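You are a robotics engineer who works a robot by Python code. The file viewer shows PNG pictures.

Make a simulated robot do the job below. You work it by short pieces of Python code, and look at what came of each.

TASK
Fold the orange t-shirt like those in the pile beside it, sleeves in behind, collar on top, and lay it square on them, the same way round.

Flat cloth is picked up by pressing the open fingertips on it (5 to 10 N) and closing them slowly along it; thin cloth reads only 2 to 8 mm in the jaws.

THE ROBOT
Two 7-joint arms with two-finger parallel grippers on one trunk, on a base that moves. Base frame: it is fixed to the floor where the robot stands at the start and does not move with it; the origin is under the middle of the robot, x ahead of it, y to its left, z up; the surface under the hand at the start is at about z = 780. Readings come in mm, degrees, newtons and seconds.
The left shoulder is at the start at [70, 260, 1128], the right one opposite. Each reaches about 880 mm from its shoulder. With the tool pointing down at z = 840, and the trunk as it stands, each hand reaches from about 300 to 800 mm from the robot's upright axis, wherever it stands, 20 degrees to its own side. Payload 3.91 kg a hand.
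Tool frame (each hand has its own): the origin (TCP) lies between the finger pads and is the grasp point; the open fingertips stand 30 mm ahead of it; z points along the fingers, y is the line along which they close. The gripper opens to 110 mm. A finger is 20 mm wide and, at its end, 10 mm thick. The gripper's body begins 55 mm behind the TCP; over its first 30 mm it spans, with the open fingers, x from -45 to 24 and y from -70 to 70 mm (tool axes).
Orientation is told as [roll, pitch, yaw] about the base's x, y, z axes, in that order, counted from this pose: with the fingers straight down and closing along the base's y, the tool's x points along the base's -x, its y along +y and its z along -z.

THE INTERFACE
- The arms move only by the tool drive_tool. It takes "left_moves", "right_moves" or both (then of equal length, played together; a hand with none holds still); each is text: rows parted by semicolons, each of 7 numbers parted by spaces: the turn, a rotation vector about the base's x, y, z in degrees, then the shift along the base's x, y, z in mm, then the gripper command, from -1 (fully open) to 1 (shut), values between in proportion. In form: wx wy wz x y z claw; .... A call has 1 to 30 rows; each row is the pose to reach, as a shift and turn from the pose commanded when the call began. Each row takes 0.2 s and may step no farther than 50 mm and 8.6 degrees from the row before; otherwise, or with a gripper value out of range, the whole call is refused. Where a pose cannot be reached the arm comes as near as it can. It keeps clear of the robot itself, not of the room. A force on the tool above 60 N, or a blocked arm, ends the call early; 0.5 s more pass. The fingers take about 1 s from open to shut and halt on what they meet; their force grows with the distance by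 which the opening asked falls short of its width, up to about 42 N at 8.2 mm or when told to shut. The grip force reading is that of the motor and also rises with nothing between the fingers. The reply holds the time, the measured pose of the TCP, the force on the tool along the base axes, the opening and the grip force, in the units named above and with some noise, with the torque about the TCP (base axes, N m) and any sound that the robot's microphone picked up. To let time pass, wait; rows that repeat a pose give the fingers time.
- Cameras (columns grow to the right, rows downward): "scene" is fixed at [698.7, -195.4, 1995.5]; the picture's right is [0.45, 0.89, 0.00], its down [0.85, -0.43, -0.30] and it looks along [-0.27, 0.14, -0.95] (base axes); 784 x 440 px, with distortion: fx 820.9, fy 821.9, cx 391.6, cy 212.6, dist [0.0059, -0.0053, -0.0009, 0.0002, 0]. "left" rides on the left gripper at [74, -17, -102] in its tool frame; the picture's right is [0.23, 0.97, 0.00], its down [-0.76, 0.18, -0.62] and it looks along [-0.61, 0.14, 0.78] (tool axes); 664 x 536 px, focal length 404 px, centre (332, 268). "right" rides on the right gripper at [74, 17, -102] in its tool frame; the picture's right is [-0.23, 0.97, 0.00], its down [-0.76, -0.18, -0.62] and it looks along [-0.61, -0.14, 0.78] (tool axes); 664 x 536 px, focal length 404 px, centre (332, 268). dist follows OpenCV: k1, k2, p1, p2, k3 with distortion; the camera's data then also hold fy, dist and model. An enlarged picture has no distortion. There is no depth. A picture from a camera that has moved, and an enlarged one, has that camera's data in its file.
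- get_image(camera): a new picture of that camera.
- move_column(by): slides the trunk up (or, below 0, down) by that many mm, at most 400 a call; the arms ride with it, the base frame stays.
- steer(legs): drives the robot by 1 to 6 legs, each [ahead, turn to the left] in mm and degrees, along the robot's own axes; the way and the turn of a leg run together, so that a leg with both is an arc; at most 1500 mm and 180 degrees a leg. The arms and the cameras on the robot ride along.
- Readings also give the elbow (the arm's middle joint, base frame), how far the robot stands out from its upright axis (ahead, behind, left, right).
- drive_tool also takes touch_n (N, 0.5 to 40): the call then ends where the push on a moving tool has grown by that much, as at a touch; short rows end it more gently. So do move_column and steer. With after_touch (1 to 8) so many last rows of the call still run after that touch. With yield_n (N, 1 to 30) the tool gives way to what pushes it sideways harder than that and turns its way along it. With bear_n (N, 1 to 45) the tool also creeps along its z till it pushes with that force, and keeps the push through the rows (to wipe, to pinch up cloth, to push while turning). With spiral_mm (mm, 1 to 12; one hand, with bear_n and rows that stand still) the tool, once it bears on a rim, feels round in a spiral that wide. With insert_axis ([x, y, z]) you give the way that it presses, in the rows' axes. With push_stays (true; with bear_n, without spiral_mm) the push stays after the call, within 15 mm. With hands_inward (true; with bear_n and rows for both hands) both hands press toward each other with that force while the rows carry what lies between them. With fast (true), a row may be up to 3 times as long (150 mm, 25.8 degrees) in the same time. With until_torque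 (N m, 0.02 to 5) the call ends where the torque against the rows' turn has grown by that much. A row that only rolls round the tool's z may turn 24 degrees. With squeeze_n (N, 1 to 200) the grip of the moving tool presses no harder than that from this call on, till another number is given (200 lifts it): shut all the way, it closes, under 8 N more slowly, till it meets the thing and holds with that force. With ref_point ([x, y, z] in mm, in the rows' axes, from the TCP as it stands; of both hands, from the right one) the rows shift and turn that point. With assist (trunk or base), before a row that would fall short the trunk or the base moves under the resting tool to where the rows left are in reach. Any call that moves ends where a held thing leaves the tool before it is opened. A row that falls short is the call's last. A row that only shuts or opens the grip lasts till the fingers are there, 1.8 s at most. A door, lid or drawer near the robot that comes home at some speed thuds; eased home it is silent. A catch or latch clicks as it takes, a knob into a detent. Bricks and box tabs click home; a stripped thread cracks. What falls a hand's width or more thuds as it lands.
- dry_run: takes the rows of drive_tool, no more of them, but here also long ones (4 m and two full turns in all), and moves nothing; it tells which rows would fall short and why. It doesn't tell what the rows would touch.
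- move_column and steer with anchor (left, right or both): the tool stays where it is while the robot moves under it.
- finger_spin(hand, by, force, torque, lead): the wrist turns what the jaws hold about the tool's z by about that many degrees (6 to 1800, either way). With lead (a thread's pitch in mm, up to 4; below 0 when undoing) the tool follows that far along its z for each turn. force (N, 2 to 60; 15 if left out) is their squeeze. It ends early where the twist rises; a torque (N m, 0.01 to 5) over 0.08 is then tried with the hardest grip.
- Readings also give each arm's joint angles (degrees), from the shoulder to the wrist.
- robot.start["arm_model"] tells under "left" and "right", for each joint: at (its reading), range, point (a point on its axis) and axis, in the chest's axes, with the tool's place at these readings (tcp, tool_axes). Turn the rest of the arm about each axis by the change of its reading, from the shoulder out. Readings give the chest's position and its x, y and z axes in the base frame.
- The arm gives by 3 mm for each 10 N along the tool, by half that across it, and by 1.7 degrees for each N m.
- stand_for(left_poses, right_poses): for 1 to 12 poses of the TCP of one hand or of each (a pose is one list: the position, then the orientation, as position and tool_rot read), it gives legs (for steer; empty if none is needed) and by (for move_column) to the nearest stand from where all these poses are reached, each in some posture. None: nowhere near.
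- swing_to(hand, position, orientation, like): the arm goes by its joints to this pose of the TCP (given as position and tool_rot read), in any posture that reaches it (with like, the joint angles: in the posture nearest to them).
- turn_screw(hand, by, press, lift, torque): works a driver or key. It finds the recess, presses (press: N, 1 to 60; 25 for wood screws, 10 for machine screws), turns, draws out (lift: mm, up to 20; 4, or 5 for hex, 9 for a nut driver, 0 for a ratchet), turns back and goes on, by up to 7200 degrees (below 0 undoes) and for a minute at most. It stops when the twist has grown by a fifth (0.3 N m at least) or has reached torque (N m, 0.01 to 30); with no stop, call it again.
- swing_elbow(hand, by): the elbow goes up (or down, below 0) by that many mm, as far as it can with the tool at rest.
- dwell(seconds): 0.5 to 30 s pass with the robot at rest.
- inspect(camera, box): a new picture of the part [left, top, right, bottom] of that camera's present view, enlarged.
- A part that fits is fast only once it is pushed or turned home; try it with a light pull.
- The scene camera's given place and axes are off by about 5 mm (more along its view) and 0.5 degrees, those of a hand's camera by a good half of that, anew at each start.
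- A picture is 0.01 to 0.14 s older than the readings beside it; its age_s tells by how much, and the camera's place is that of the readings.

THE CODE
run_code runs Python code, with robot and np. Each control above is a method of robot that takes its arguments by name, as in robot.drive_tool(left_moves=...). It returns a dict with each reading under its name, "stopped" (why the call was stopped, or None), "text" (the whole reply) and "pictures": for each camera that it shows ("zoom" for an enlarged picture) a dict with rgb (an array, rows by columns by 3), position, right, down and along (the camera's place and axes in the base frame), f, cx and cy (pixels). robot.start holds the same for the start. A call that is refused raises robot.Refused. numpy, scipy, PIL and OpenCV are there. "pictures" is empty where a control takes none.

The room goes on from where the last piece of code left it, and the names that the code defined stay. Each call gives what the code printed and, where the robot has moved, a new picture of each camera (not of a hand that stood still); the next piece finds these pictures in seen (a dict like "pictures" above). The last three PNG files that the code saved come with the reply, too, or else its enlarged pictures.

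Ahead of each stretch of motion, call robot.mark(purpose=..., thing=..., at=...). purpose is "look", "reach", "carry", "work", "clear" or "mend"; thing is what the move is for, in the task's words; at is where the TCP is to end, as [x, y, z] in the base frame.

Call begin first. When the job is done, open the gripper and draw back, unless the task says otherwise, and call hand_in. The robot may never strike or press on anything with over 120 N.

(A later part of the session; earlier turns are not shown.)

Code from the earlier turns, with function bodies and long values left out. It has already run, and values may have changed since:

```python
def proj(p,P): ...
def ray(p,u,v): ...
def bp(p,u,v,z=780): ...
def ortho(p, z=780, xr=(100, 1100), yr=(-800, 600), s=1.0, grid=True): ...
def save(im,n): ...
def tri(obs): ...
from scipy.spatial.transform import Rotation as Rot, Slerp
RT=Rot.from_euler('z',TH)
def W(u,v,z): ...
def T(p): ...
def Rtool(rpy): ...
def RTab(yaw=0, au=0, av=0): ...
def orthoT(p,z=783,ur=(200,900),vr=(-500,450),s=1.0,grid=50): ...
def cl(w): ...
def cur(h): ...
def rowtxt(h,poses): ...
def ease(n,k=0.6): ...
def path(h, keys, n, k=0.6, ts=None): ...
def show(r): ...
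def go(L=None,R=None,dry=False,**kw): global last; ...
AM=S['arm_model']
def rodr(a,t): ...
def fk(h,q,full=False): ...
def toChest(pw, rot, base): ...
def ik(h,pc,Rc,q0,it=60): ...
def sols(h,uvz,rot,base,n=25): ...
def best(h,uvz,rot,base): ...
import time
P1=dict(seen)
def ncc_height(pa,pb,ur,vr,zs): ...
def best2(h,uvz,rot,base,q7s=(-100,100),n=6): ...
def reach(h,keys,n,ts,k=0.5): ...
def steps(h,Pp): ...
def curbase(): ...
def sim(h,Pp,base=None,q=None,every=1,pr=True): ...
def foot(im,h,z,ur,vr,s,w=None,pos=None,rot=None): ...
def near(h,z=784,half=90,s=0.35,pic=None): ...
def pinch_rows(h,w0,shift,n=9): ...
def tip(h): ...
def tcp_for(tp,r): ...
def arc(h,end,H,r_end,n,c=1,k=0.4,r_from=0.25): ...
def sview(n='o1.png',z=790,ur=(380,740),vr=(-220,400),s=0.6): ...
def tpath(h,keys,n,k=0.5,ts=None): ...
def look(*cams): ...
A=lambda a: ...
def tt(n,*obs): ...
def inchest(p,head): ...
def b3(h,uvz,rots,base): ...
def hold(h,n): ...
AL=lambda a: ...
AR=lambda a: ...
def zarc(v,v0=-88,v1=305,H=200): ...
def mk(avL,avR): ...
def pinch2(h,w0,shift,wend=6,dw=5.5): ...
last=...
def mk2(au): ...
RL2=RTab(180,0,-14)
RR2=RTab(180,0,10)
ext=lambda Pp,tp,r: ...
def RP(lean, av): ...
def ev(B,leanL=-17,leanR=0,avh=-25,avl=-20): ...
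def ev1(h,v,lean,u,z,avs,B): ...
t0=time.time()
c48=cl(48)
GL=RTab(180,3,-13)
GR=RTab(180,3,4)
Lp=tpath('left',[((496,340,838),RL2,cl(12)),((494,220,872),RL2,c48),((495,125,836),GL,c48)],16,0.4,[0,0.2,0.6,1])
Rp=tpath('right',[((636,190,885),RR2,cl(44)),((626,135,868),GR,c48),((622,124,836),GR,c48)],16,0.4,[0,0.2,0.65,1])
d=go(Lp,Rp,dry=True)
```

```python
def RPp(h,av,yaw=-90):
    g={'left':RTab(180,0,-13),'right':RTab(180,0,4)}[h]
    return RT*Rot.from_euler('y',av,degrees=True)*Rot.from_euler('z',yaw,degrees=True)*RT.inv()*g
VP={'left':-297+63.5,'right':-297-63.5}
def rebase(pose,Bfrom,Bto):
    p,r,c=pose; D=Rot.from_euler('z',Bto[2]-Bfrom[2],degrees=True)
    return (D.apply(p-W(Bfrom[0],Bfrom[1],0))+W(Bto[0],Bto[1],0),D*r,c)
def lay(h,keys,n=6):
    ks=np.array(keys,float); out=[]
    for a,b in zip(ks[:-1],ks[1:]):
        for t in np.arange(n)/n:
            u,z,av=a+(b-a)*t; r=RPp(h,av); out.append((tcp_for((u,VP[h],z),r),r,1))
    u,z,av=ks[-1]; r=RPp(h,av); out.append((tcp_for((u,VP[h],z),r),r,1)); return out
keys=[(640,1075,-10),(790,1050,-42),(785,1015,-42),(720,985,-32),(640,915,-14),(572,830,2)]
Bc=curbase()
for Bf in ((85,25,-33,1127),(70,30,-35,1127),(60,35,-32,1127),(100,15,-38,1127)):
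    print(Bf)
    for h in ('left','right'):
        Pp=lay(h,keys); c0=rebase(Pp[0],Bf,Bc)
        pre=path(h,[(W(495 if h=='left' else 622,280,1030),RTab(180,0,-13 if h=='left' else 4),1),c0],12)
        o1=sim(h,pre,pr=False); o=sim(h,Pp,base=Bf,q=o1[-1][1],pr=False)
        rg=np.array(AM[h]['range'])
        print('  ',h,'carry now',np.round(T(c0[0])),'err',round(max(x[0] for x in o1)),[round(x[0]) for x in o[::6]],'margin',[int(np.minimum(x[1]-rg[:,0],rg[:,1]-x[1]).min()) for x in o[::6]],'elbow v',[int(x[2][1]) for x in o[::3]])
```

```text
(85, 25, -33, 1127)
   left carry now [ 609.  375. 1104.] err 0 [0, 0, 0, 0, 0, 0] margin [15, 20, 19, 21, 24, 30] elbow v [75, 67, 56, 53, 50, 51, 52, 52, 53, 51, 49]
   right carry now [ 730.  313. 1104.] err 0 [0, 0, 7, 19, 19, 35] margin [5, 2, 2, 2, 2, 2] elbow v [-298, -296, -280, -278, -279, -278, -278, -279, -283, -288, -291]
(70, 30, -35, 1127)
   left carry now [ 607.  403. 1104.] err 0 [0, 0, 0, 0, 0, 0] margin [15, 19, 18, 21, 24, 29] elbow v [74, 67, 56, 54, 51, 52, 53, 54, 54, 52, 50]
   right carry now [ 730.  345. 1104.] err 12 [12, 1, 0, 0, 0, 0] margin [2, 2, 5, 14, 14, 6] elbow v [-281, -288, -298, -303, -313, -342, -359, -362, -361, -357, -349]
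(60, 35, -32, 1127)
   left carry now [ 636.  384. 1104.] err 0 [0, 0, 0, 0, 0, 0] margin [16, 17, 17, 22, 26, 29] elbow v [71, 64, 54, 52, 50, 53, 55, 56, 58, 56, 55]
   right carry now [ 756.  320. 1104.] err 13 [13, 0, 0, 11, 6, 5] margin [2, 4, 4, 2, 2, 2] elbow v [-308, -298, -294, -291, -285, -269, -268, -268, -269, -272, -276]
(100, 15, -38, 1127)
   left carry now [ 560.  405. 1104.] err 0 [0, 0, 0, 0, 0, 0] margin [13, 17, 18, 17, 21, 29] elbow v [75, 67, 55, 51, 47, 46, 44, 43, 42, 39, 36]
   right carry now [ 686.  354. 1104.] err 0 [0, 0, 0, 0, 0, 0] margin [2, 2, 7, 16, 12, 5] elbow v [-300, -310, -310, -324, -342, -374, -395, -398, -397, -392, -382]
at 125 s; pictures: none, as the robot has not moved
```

```python
G0={'left':RTab(180,0,-13),'right':RTab(180,0,4)}; U0={'left':495,'right':622}
def whole(Bf,keys):
    o={}
    for h in ('left','right'):
        Pp=[rebase(p,Bf,Bc) for p in lay(h,keys,4)]
        pre=[(tcp_for((U0[h],v,z),G0[h]),G0[h],1) for v,z in ((147,790),(200,880),(265,980))]
        o[h]=pre+Pp
    return o
keys=[(615,1065,-8),(790,1050,-42),(785,1015,-42),(720,985,-32),(640,915,-14),(572,830,0)]
for Bf in ((85,25,-33,1127),(95,20,-35,1127)):
    o=whole(Bf,keys); print(Bf,np.round(T(o['left'][3][0])),np.round(T(o['right'][3][0]))); go(o['left'],o['right'],dry=True)
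    print([b3('right',T(p[0]),[p[1]],Bf)[0] for p in lay('right',keys,1)])
```

```text
(85, 25, -33, 1127) [ 598.  354. 1094.] [ 719.  292. 1095.]
every row is in reach
[(np.float64(12.493521959723779), array([ 309.94636559, -335.2528759 , 1323.16624569])), (np.float64(12.821388941722178), array([ 346.94543659, -344.65928523, 1237.69545451])), (np.float64(15.917400835145626), array([ 342.64915596, -365.03055743, 1227.76995277])), (np.float64(22.742432938673954), array([ 325.50184233, -403.45042016, 1225.87349329])), (np.float64(21.205160098684697), array([ 323.31640085, -395.46851011, 1244.79976003])), (np.float64(17.045255365697585), array([ 334.46294056, -396.48187596, 1206.02678034]))]
(95, 20, -35, 1127) [ 577.  363. 1094.] [ 700.  305. 1095.]
every row is in reach
[(np.float64(12.760094909417225), array([ 309.56524607, -338.15830108, 1324.98822263])), (np.float64(11.31251751297432), array([ 346.76269051, -348.45047586, 1239.80160475])), (np.float64(14.27541215873065), array([ 342.78001606, -368.26600033, 1229.35464633])), (np.float64(21.000546600735646), array([ 325.91037597, -406.31042419, 1226.5782723 ])), (np.float64(19.439671328522085), array([ 323.86330277, -397.7948901 , 1245.8091701 ])), (np.float64(17.792427119506982), array([ 335.15723854, -398.90413071, 1206.7884365 ]))]
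at 125 s; pictures: scene
```

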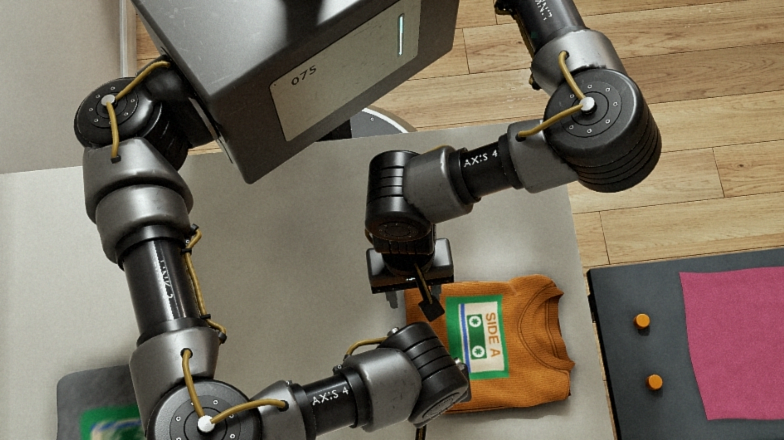

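```python
Lp=tpath('left',[((491,129,803),GL,c48)],5,0.5); Rp=tpath('right',[((623,127,803),GR,c48)],5,0.5)
go(Lp,Rp)
r=go(hold('left',8),hold('right',8),bear_n=8,push_stays=True); print(tip('left'),tip('right'))
```

```text
t 126.2 stopped None
left uvz [484.3 128.1 832.1] rpyT [  -3.1   13.2 -179.8] F [-0.  -0.2  0.7] w 49.0 g 0.0 q [105.7, -16.8, -112.8, 114.6, -64.4, -9.6, 10.1] elb [ 431.  314. 1211.]
right uvz [624.8 125.3 832.6] rpyT [ -3.   -3.7 179.8] F [-0.5 -0.1 -0.2] w 49.0 g 0.0 q [101.9, 20.3, -115.6, 106.9, -62.1, 6.8, 25.7] elb [ 688. -102. 1189.]
t 128.1 stopped None
left uvz [486.7 128.3 819.1] rpyT [  -3.1   13.3 -179.8] F [-0.2 -0.3  2.4] w 49.0 g 0.4 q [104.0, -17.2, -114.3, 113.1, -63.9, -10.9, 9.0] elb [ 434.  313. 1200.]
right uvz [624.1 125.9 817. ] rpyT [ -3.2  -3.6 179.8] F [ 0.2 -1.2  6. ] w 49.0 g 0.1 q [100.0, 20.1, -116.2, 106.1, -61.3, 4.9, 25.0] elb [ 689.  -99. 1177.]
[493.58277077 129.96999745 789.94735626] [622.19615067 127.54537616 787.10588292]
at 128 s; pictures: scene, right, left
```

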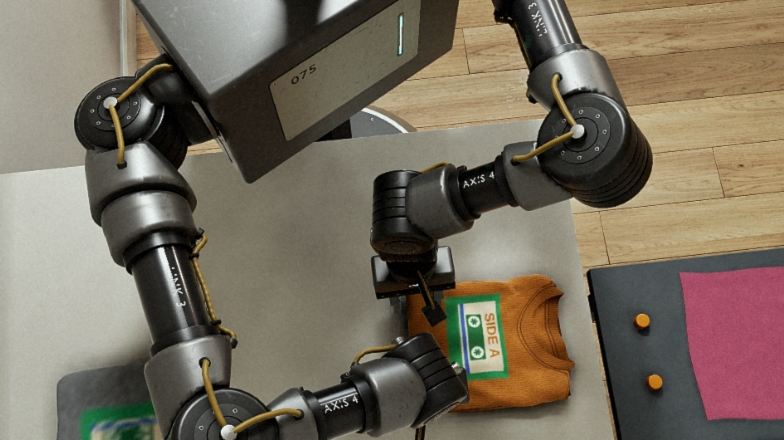

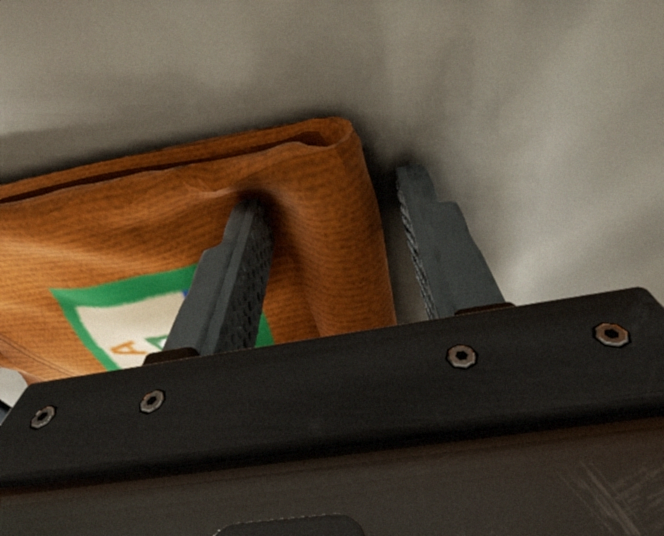

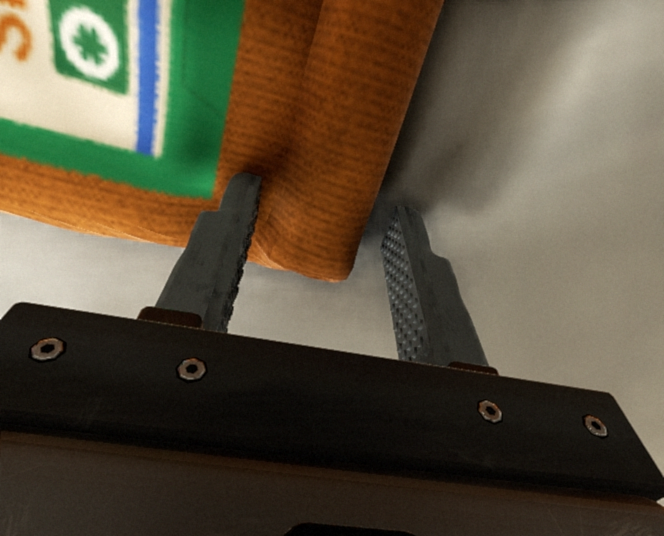

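```python
r=go(hold('left',4)+pinch2('left',48,[0,17,0],wend=11,dw=4.5),hold('right',4)+pinch2('right',48,[0,17,0],wend=11,dw=4.5),bear_n=8); look()
print(tip('left'),tip('right'))
Z=robot.inspect(camera='left',box=[220,110,460,304])['pictures']['zoom']; save(Z['rgb'],'z1.png')
Z=robot.inspect(camera='right',box=[200,80,440,274])['pictures']['zoom']; save(Z['rgb'],'z2.png')
```

```text
t 132.6 stopped None
left uvz [488.1 144.1 818.3] rpyT [  -2.6   13.4 -179.8] F [ 0.9 -2.2  7.3] w 8.7 g 16.0 q [103.6, -14.4, -114.9, 114.1, -63.1, -11.9, 6.9] elb [ 431.  332. 1199.]
right uvz [622.8 142.2 817.6] rpyT [ -3.4  -3.6 179.8] F [-1.3 -2.7  8.4] w 8.4 g 16.4 q [99.6, 17.8, -115.5, 103.3, -61.5, 5.8, 24.8] elb [ 686.  -84. 1175.]
[495.02898005 145.44676329 789.1467658 ] [620.90777125 143.95905587 787.71189911]
at 133 s; pictures: scene, right, left, z1.png, z2.png
```

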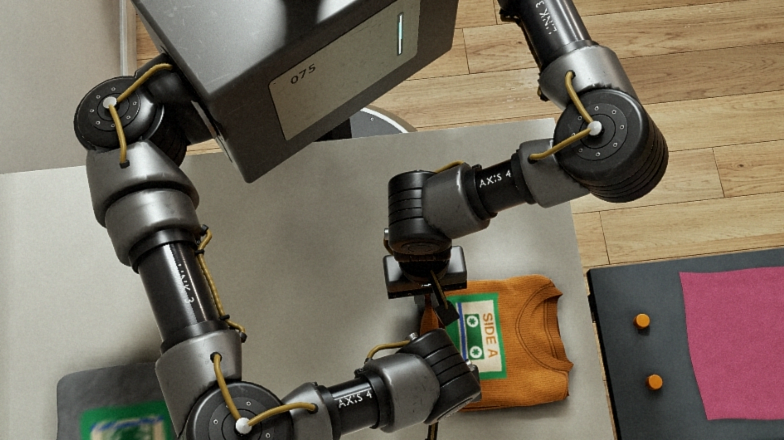

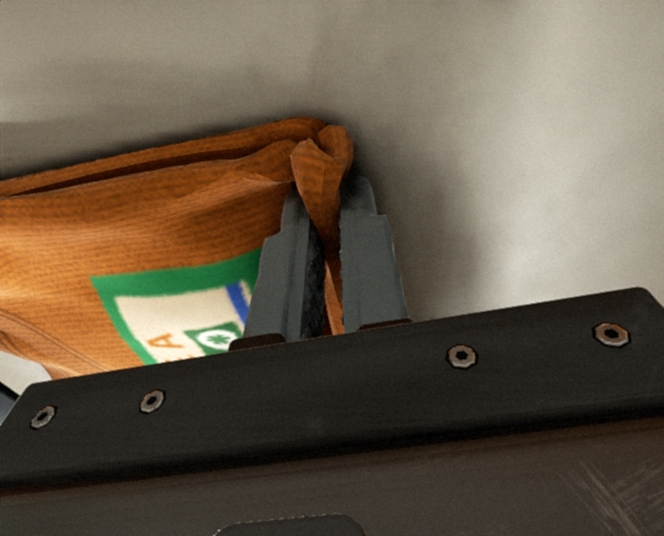

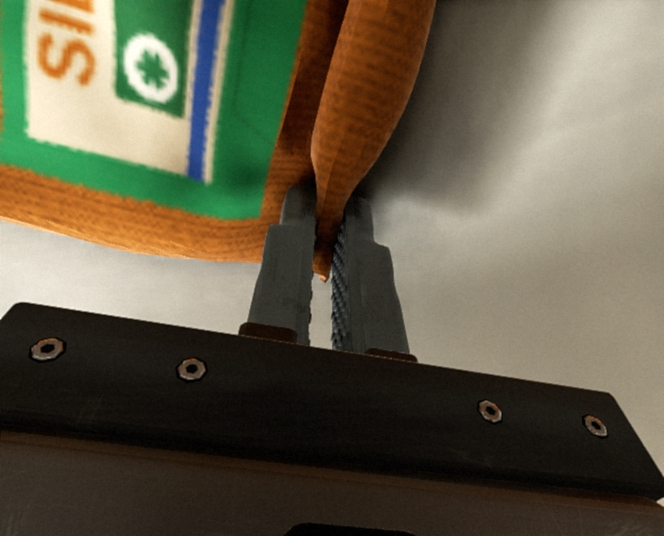

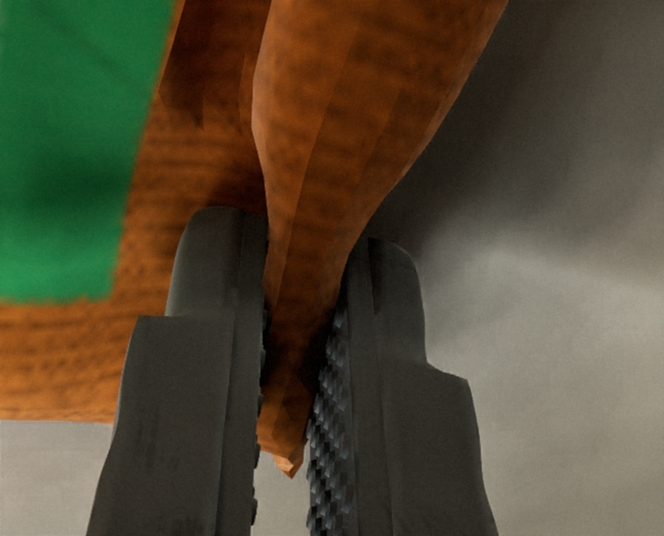

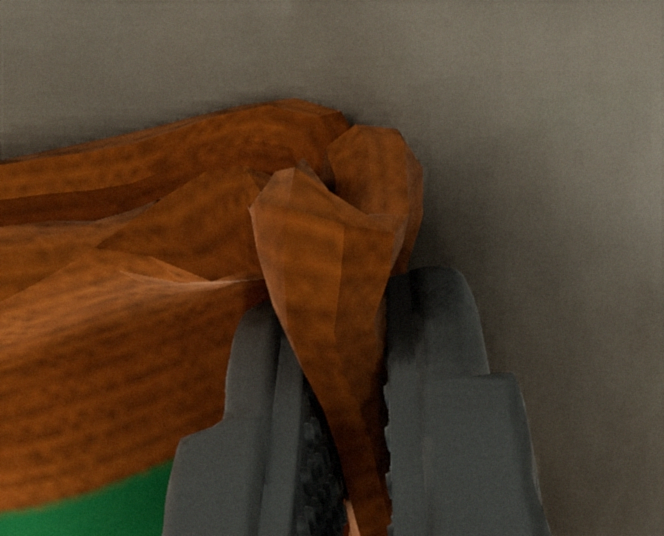

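```python
G0={'left':RTab(180,0,-13.3),'right':RTab(180,0,3.7)}; U0={'left':495,'right':621}
Lp=tpath('left',[((495,153,820),G0['left'],1),((495,200,895),G0['left'],1),((495,252,962),G0['left'],1)],14,0.4)
Rp=tpath('right',[((621,152,819),G0['right'],1),((621,199,894),G0['right'],1),((621,251,961),G0['right'],1)],14,0.4)
robot.mark(purpose='carry',thing='folded orange t-shirt',at=[float(x) for x in W(572,-360,860)])
r=go(Lp,Rp)
```

```text
t 136.2 stopped None
left uvz [488.1 254.3 987.2] rpyT [ -0.3  13.1 179.8] F [ 0.  -0.3  0.2] w 8.1 g 14.2 q [121.9, 10.0, -104.2, 122.7, -64.5, 9.0, -6.3] elb [ 328.  454. 1321.]
right uvz [623.6 252.5 987.1] rpyT [   0.2   -4.1 -180. ] F [-0.4  0.2 -0.9] w 7.8 g 13.8 q [117.4, -0.7, -114.8, 78.1, -69.7, 35.8, 18.8] elb [ 604.   10. 1290.]
at 136 s; pictures: scene, right, left
```

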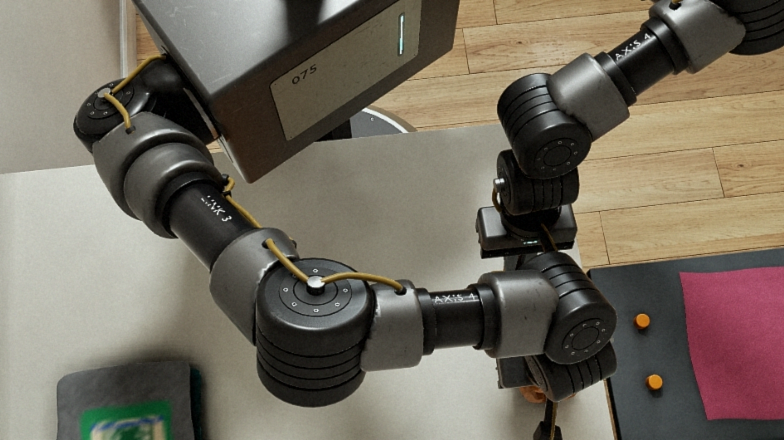

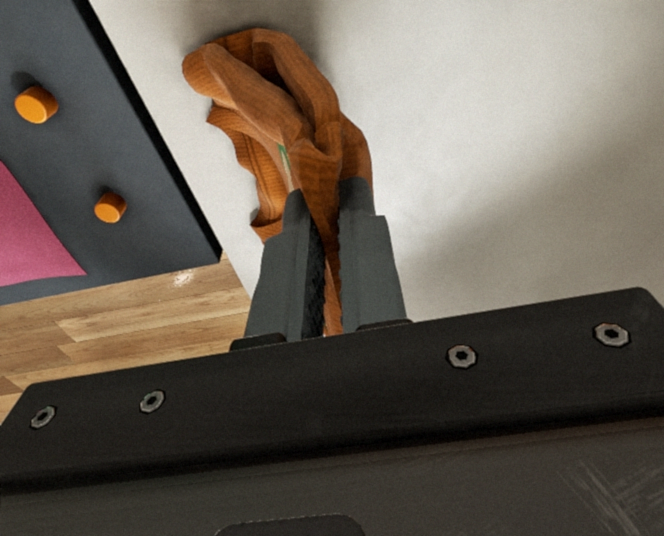

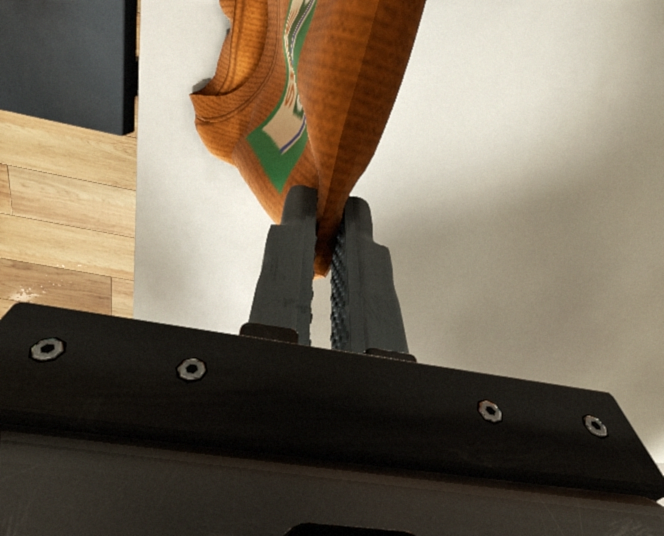

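```python
def pair(cu,cv,z,yaw,av,sep=126):
    # both fingertips about a middle; av tilts about the line between the hands (below 0: fingers toward the collar)
    Y=Rot.from_euler('z',yaw,degrees=True); X=Rot.from_euler('x',-av,degrees=True); o={}
    for h,s in (('left',-1),('right',1)):
        r=RT*Y*X*RT.inv()*G0[h]; tp=np.array([cu,cv,z])+Y.apply([s*sep/2,0,0]); o[h]=(tcp_for(tp,r),r,1)
    return o
def pairpath(keys,n,k=0.4,ts=None):
    from scipy.interpolate import PchipInterpolator
    K=np.array(keys,float)
    if ts is None:
        d=np.linalg.norm(np.diff(K[:,:3],axis=0),axis=1)+2*np.abs(np.diff(K[:,3:],axis=0)).sum(1); ts=np.r_[0,np.cumsum(d)]/d.sum()
    f=PchipInterpolator(ts,K); Q=[pair(*f(t)) for t in np.clip(ease(n,k),0,1)]
    return [q['left'] for q in Q],[q['right'] for q in Q]
def mid(): return (tip('left')+tip('right'))/2
Bf=(89,21,-34,1127); Bc=curbase()
c=T(rebase((W(588,-297,1060),Rot.identity(),1),Bf,Bc)[0]); yawc=-90+Bc[2]-Bf[2]; print(c,yawc,mid())
chk=pair(588,-297,1060,-90,-5); print(T(chk['right'][0]),T(chk['right'][1].apply([0,0,-1])), b3('right',T(chk['right'][0]),[chk['right'][1]],Bf))
m=mid(); Lp,Rp=pairpath([(*m,0,0),(m[0]+8,280,1015,-3,0),(*c,yawc,-5)],14)
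print(steps('left',Lp),steps('right',Rp))
d=go(Lp,Rp,dry=True)
if 'every row' in d['text']:
    r=go(Lp,Rp)
    e=T(last['right_elbow']); print('elbow after turn',T(rebase((W(*e),Rot.identity(),1),curbase(),Bf)[0]))
```

```text
[ 639.49695905  308.77835268 1060.        ] -26.15 [558.14504526 253.38021202 957.57904016]
[ 585.39077769 -361.93596925 1089.82354744] [ 0.08697408  0.06453231 -0.99411825] [(np.float64(15.425082316319106), array([ 296.90706901, -348.93498225, 1335.86517065]))]
[14.7  3.2] [14.1  3.2]
every row is in reach
t 143.1 stopped None
left uvz [ 576.1  337.2 1088.7] rpyT [ -5.2  12.9 152.7] F [ 0.1 -0.7 -0.2] w 8.1 g 13.7 q [129.7, 12.5, -110.8, 94.5, -64.8, 27.4, -61.2] elb [ 294.  456. 1359.]
right uvz [ 696.6  277.9 1090. ] rpyT [ -5.1  -3.3 154.2] F [-0.6 -0.1 -0.2] w 7.8 g 13.8 q [125.1, -7.2, -127.0, 53.5, -70.5, 52.8, 27.1] elb [ 562.   30. 1326.]
elbow after turn [ 303.83943537 -350.66714545 1326.        ]
at 143 s; pictures: scene, right, left
```

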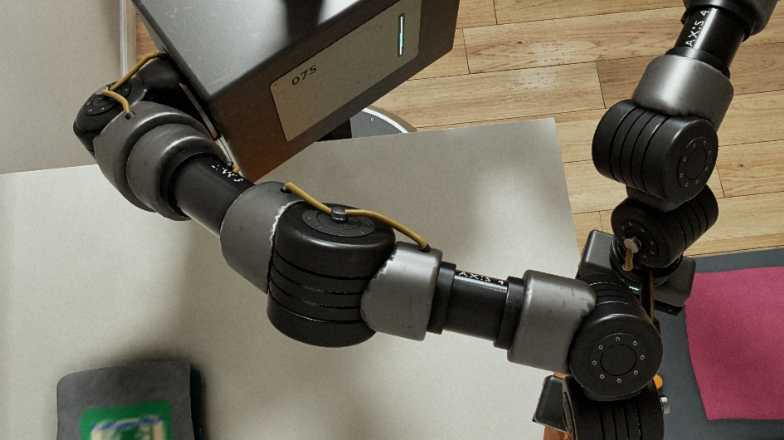

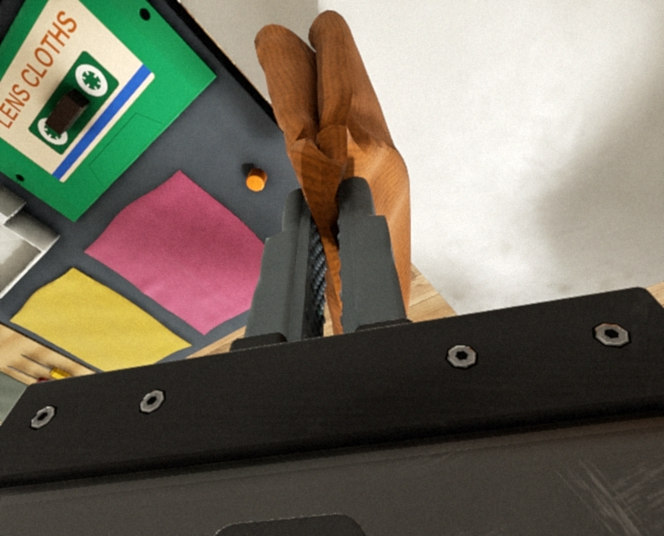

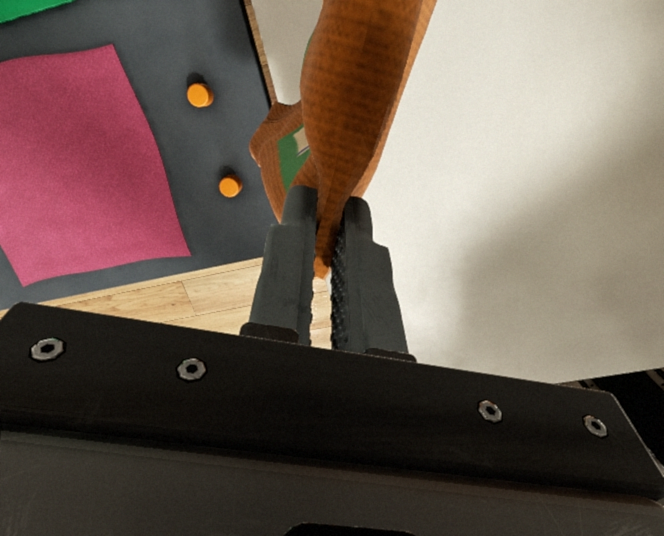

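```python
Pref=dict(seen); Zpile=robot.inspect(camera='scene',box=[30,335,230,440])['pictures']['zoom']
r=robot.steer(legs=[[0,-44],[-50,-20]]); last={**last,**r}; show(r); print(r['robot x, y, heading'],curbase(),mid()); look()
save(Zpile['rgb'],'z0.png')
```

```text
t 148.2 stopped None
left uvz [ 588.4 -222.  1089.3] rpyT [-5.2 13.  89.6] F [-0.3 -0.6  0. ] w 7.8 g 13.1 q [129.8, 12.6, -110.6, 94.5, -65.0, 27.3, -61.1] elb [ 567.   83. 1359.]
right uvz [ 590.2 -356.9 1089.5] rpyT [-4.8 -3.4 91.1] F [-0.2  0.5 -0.7] w 7.5 g 13.7 q [125.0, -7.6, -127.6, 52.9, -70.6, 53.6, 26.5] elb [ 309. -347. 1325.]
[89.9, -15.3, -54.1] (np.float64(89.0805385095468), np.float64(20.658597698032366), -33.25, np.float64(1127.2)) [ 591.83943627 -291.93390126 1059.9235179 ]
at 148 s; pictures: scene, right, left, z0.png
```

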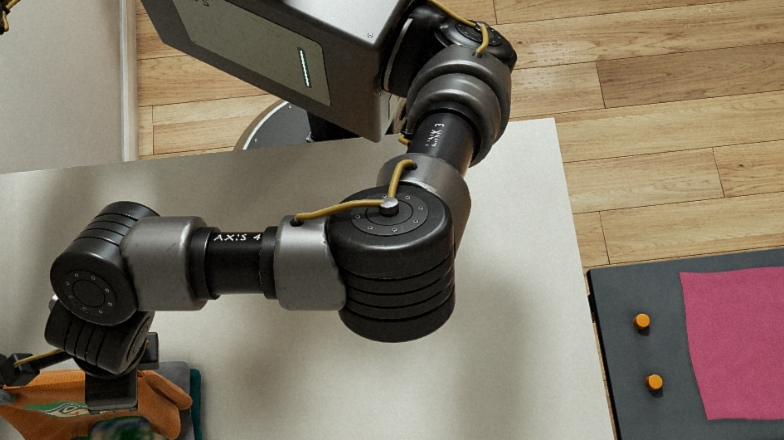

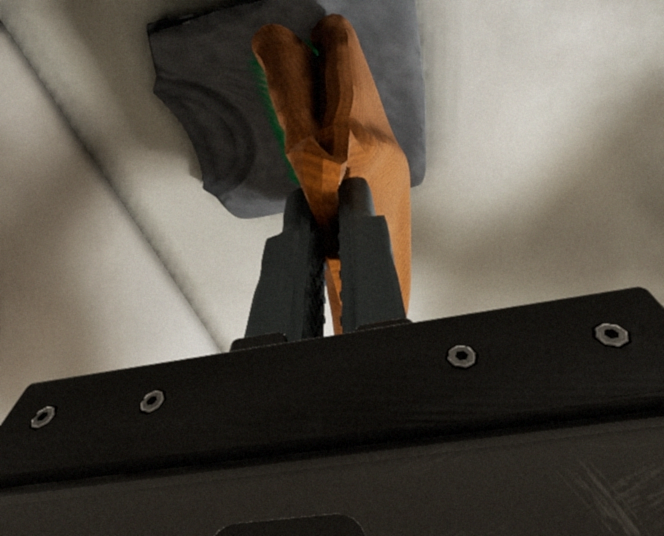

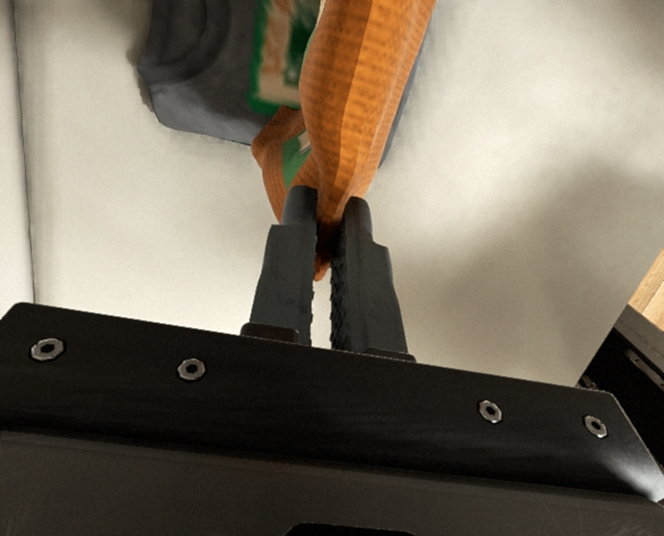

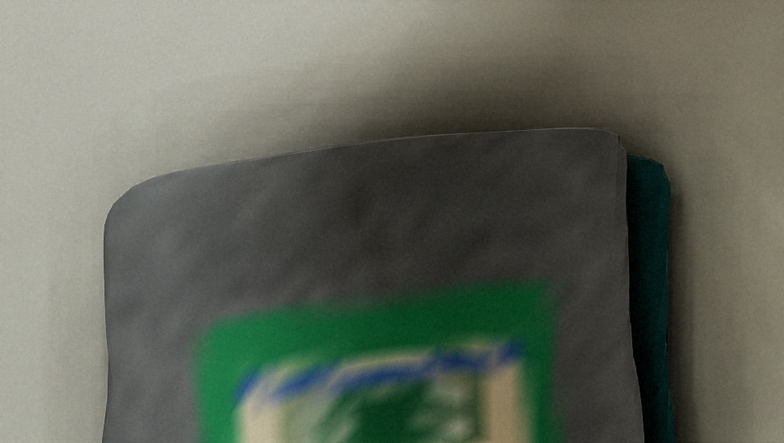

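```python
kw=dict(z=812,ur=(500,820),vr=(-440,-160),s=0.6,grid=20)
save(np.hstack([orthoT(P1['right'],**kw),orthoT(seen['right'],**kw),orthoT(seen['left'],**kw)]),'o1.png')
ZS=robot.inspect(camera='scene',box=[0,330,210,440])['pictures']['zoom']; save(ZS['rgb'],'z1.png')
ZL=robot.inspect(camera='left',box=[200,60,440,254])['pictures']['zoom']; save(ZL['rgb'],'z2.png')
```

```text
at 152 s; pictures: o1.png, z1.png, z2.png
```

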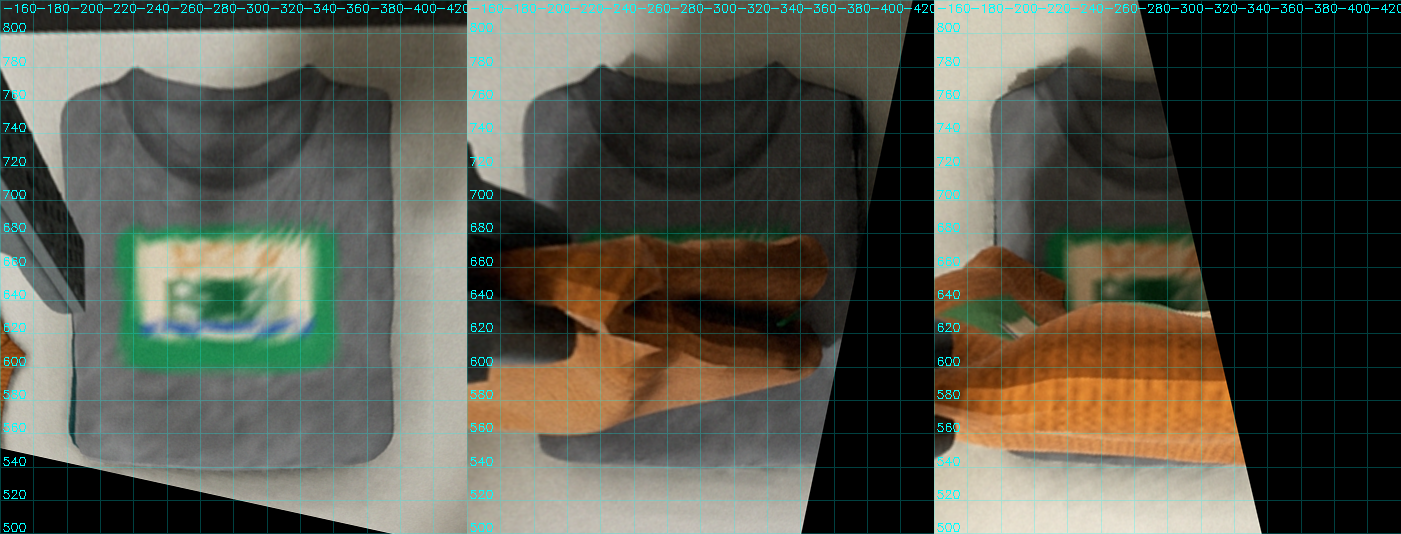

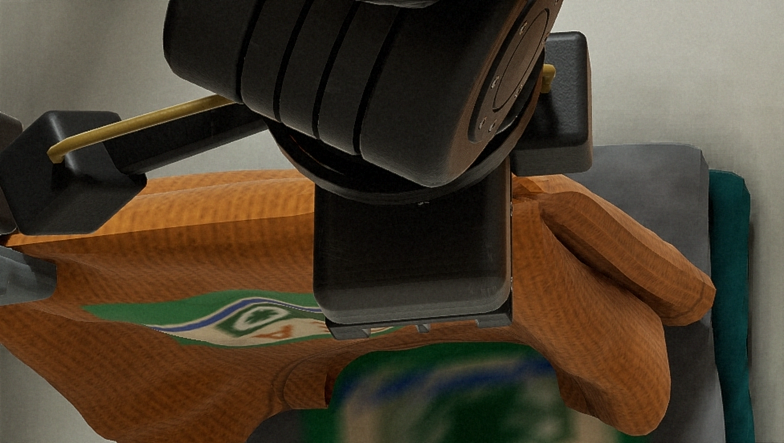

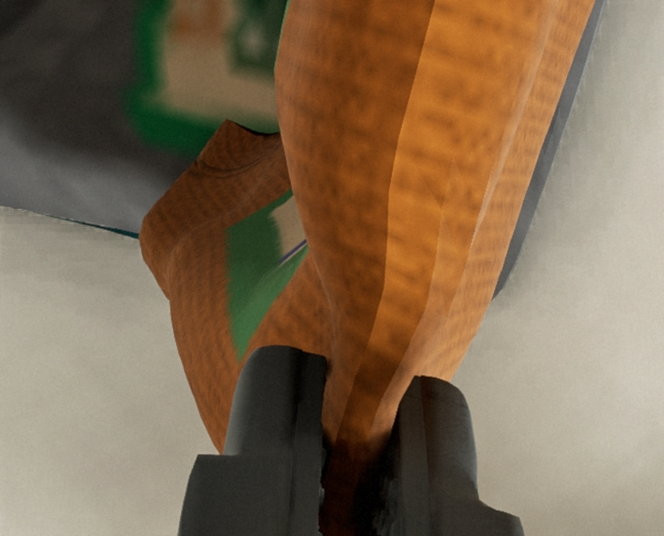

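```python
m=mid(); Lp,Rp=pairpath([(*m,-89.3,-5),(680,-296,1058,-90,-19),(735,-296,1036,-90,-28)],14)
print(steps('left',Lp),steps('right',Rp)); o=sim('right',Rp,every=4)
d=go(Lp,Rp,dry=True)
if 'every row' in d['text']:
    r=go(Lp,Rp); look()
```

```text
[11.7  2. ] [11.5  2. ]
right 0 0 [ 125.   -7. -127.   52.  -70.   53.   27.] [ 310. -347. 1323.]
right 4 0 [ 122.   -9. -126.   47.  -65.   49.   28.] [ 320. -344. 1308.]
right 8 0 [ 118.  -10. -125.   40.  -59.   45.   30.] [ 334. -339. 1286.]
right 12 0 [ 114.  -11. -124.   36.  -53.   39.   30.] [ 345. -338. 1261.]
right 13 0 [ 113.  -12. -124.   35.  -52.   38.   31.] [ 347. -338. 1256.]
every row is in reach
t 155.7 stopped None
left uvz [ 720.5 -226.7 1062. ] rpyT [-28.8  11.9  83.8] F [-0.   0.1  0.3] w 7.8 g 12.1 q [126.6, 10.7, -122.7, 86.7, -62.0, 6.6, -74.7] elb [ 575.   66. 1339.]
right uvz [ 720.3 -361.1 1062.2] rpyT [-28.1  -3.3  91.7] F [ 0.1  0.3 -0.4] w 7.5 g 12.6 q [113.1, -11.8, -123.3, 34.5, -52.5, 38.0, 30.0] elb [ 347. -338. 1255.]
at 156 s; pictures: scene, right, left
```

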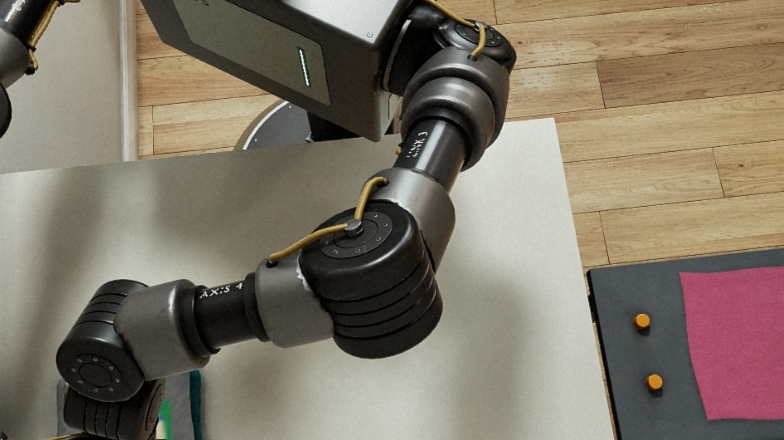

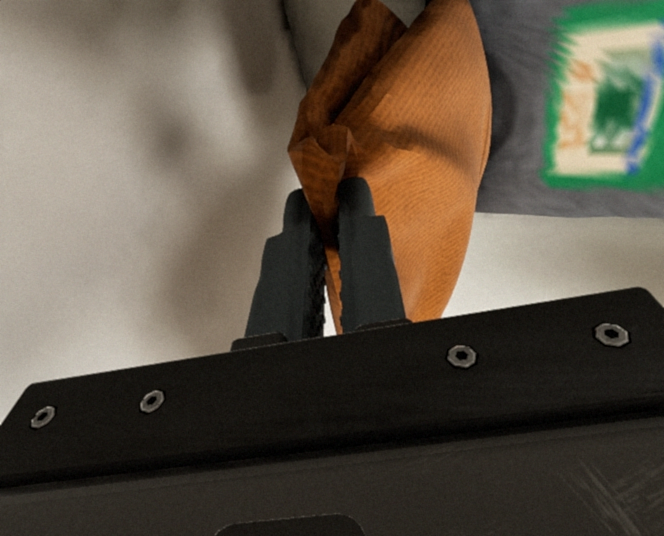

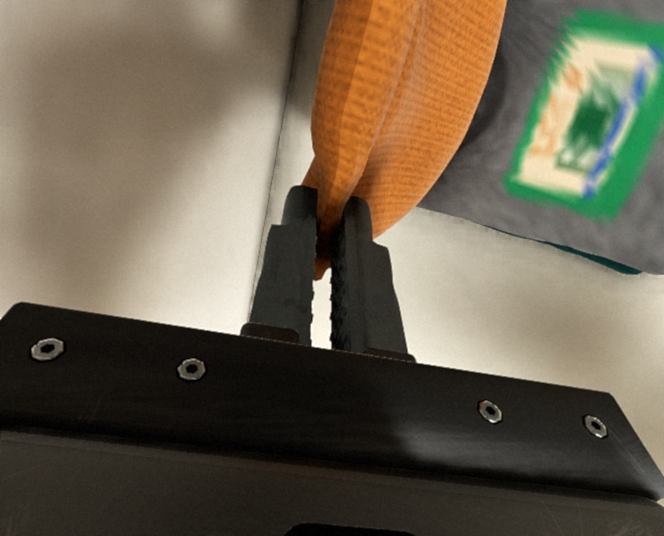

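```python
for z in (850,870):
    print(z,'R',[np.round(T(bp(seen['right'],u,v,z))[:2]) for u,v in ((368,0),(410,28),(440,2),(472,10),(491,100),(478,200))])
    print(z,'L',[np.round(T(bp(seen['left'],u,v,z))[:2]) for u,v in ((505,0),(485,90),(450,165),(415,208),(372,240),(303,180))])
kw=dict(z=858,ur=(640,920),vr=(-440,-140),s=0.6,grid=20)
save(np.hstack([orthoT(seen['right'],**kw),orthoT(seen['left'],**kw)]),'o1.png')
```

```text
850 R [array([ 795., -388.]), array([ 768., -368.]), array([ 747., -380.]), array([ 728., -373.]), array([ 715., -317.]), array([ 723., -234.])]
850 L [array([ 724., -347.]), array([ 717., -293.]), array([ 722., -239.]), array([ 738., -199.]), array([ 765., -161.]), array([ 841., -191.])]
870 R [array([ 786., -391.]), array([ 761., -373.]), array([ 741., -384.]), array([ 723., -378.]), array([ 711., -326.]), array([ 719., -248.])]
870 L [array([ 721., -342.]), array([ 714., -292.]), array([ 720., -241.]), array([ 734., -204.]), array([ 759., -168.]), array([ 831., -196.])]
at 156 s; pictures: o1.png
```

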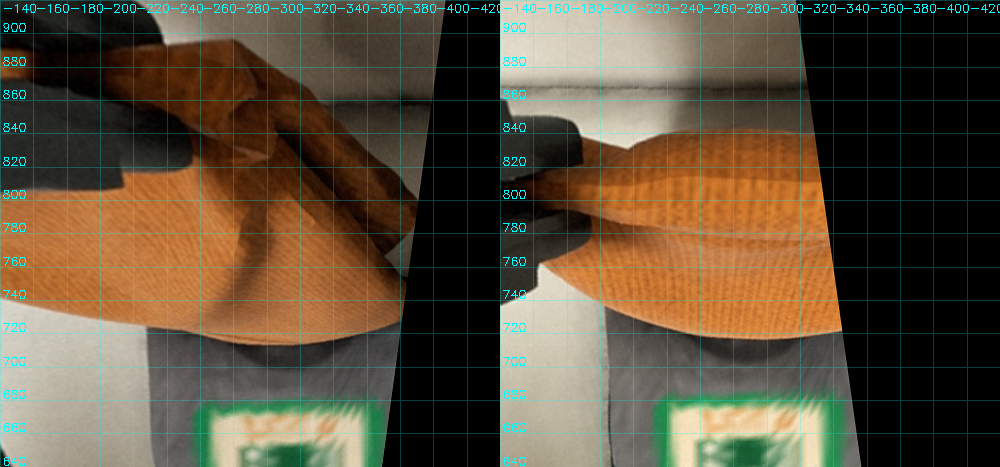

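```python
m=mid(); Lp,Rp=pairpath([(*m,-90,-28),(795,-296,1022,-90,-38),(806,-296,1000,-90,-40),(780,-296,979,-90,-38),(742,-296,960,-90,-33),(706,-296,938,-90,-27)],24,0.3,[0,0.28,0.42,0.6,0.8,1])
print(steps('left',Lp),steps('right',Rp)); o=sim('right',Rp,every=4)
d=go(Lp,Rp,dry=True)
if 'every row' in d['text']:
    r=go(Lp,Rp); look()
```

```text
[10.2  1.5] [10.2  1.5]
right 0 0 [ 112.  -12. -124.   33.  -51.   38.   30.] [ 350. -334. 1250.]
right 4 0 [ 108.  -16. -127.   24.  -44.   38.   32.] [ 363. -318. 1220.]
right 8 0 [ 104.  -18. -130.   18.  -37.   38.   34.] [ 371. -309. 1191.]
right 12 0 [ 104.  -12. -118.   31.  -43.   24.   27.] [ 361. -344. 1199.]
right 16 0 [ 105.   -5. -113.   45.  -47.   17.   29.] [ 344. -382. 1212.]
right 20 0 [ 106.   -3. -113.   52.  -50.   16.   31.] [ 336. -398. 1217.]
right 23 0 [ 106.   -2. -113.   55.  -53.   17.   32.] [ 333. -403. 1217.]
every row is in reach
t 161.9 stopped None
left uvz [ 692.7 -226.2  963.9] rpyT [-27.8  11.6  83.8] F [0.4 0.1 0.6] w 7.8 g 12.7 q [114.9, 11.9, -117.5, 93.6, -64.9, -6.9, -69.4] elb [ 608.   52. 1273.]
right uvz [ 692.5 -361.3  965. ] rpyT [-27.2  -3.   91.7] F [-0.1  0.3 -0.3] w 7.5 g 13.2 q [106.9, -1.9, -116.2, 56.0, -49.5, 18.3, 34.3] elb [ 332. -402. 1224.]
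at 162 s; pictures: scene, right, left
```

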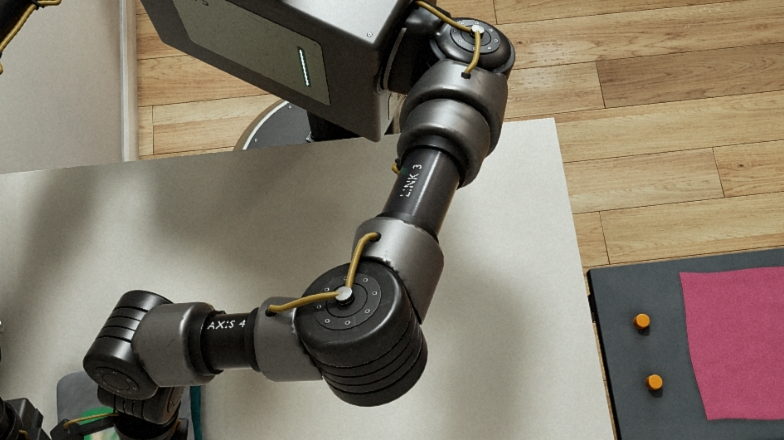

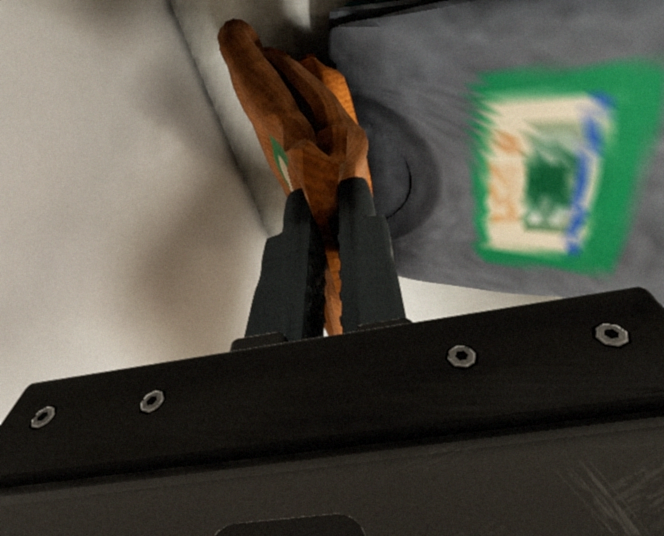

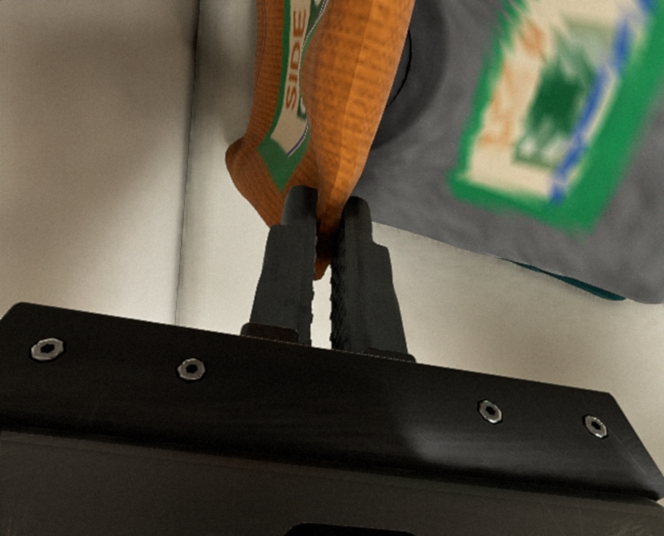

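```python
ZR=robot.inspect(camera='right',box=[200,0,440,194])['pictures']['zoom']; save(np.uint8(255*(ZR['rgb']/255.)**0.6),'z1.png')
for z in (800,815,830): print(z,[np.round(T(bp(seen['right'],u,v,z))[:2]) for u,v in ((232,20),(308,57),(342,70),(360,130),(372,190))], np.round(T(bp(seen['left'],226,150,z))[:2]))
```

```text
800 [array([ 841., -399.]), array([ 790., -372.]), array([ 767., -362.]), array([ 763., -321.]), array([ 762., -271.])] [ 858. -205.]
815 [array([ 829., -402.]), array([ 781., -376.]), array([ 759., -367.]), array([ 755., -328.]), array([ 754., -282.])] [ 847. -209.]
830 [array([ 816., -405.]), array([ 771., -380.]), array([ 751., -372.]), array([ 747., -336.]), array([ 746., -292.])] [ 836. -213.]
at 162 s; pictures: z1.png
```

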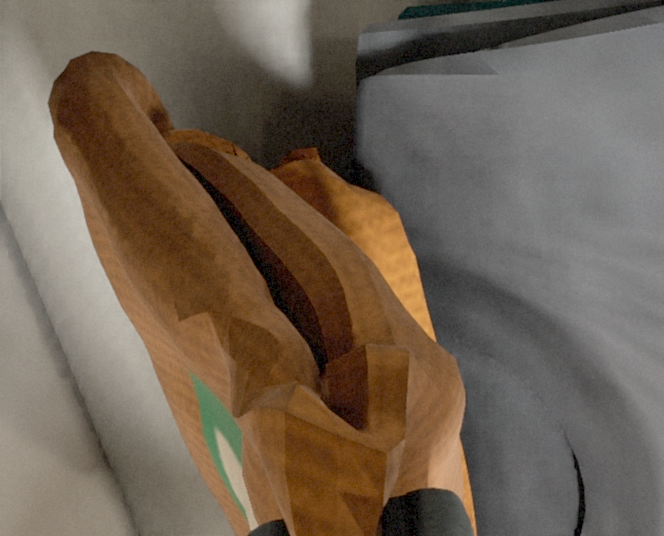

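```python
m=mid(); Lp,Rp=pairpath([(*m,-90,-27),(660,-295,922,-90,-17),(620,-294.5,888,-90,-8),(596,-294.5,852,-90,-2)],16,0.4)
print(steps('left',Lp),steps('right',Rp)); o=sim('right',Rp,every=4)
d=go(Lp,Rp,dry=True)
if 'every row' in d['text'] and min(x[2][1] for x in o)>-420:
    r=go(Lp,Rp); look()
    kw=dict(z=825,ur=(500,860),vr=(-440,-160),s=0.6,grid=20)
    save(np.hstack([orthoT(seen['scene'],**kw),orthoT(seen['right'],**kw),orthoT(seen['left'],**kw)]),'o1.png')
```

```text
[10.6  2. ] [10.5  2. ]
right 0 0 [ 107.   -2. -116.   56.  -51.   19.   34.] [ 332. -401. 1226.]
right 4 0 [ 108.   -2. -117.   58.  -55.   24.   35.] [ 331. -400. 1231.]
right 8 0 [ 108.   -3. -119.   59.  -60.   28.   34.] [ 333. -398. 1227.]
right 12 0 [ 106.   -4. -122.   59.  -62.   31.   34.] [ 339. -394. 1213.]
right 15 0 [ 104.   -5. -123.   58.  -63.   32.   33.] [ 343. -390. 1201.]
every row is in reach
t 165.7 stopped None
left uvz [ 595.3 -224.3  881.5] rpyT [-1.9 13.1 89.4] F [-0.2 -0.6  0.4] w 7.8 g 12.5 q [104.8, 14.7, -112.0, 97.1, -59.2, 4.7, -63.7] elb [ 631.   57. 1211.]
right uvz [ 595.3 -359.2  882.2] rpyT [-1.9 -4.  90.2] F [-0.1  0.3 -0.3] w 7.5 g 11.8 q [103.5, -4.6, -122.3, 56.8, -64.1, 31.7, 32.0] elb [ 343. -390. 1199.]
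at 166 s; pictures: scene, right, left, o1.png
```

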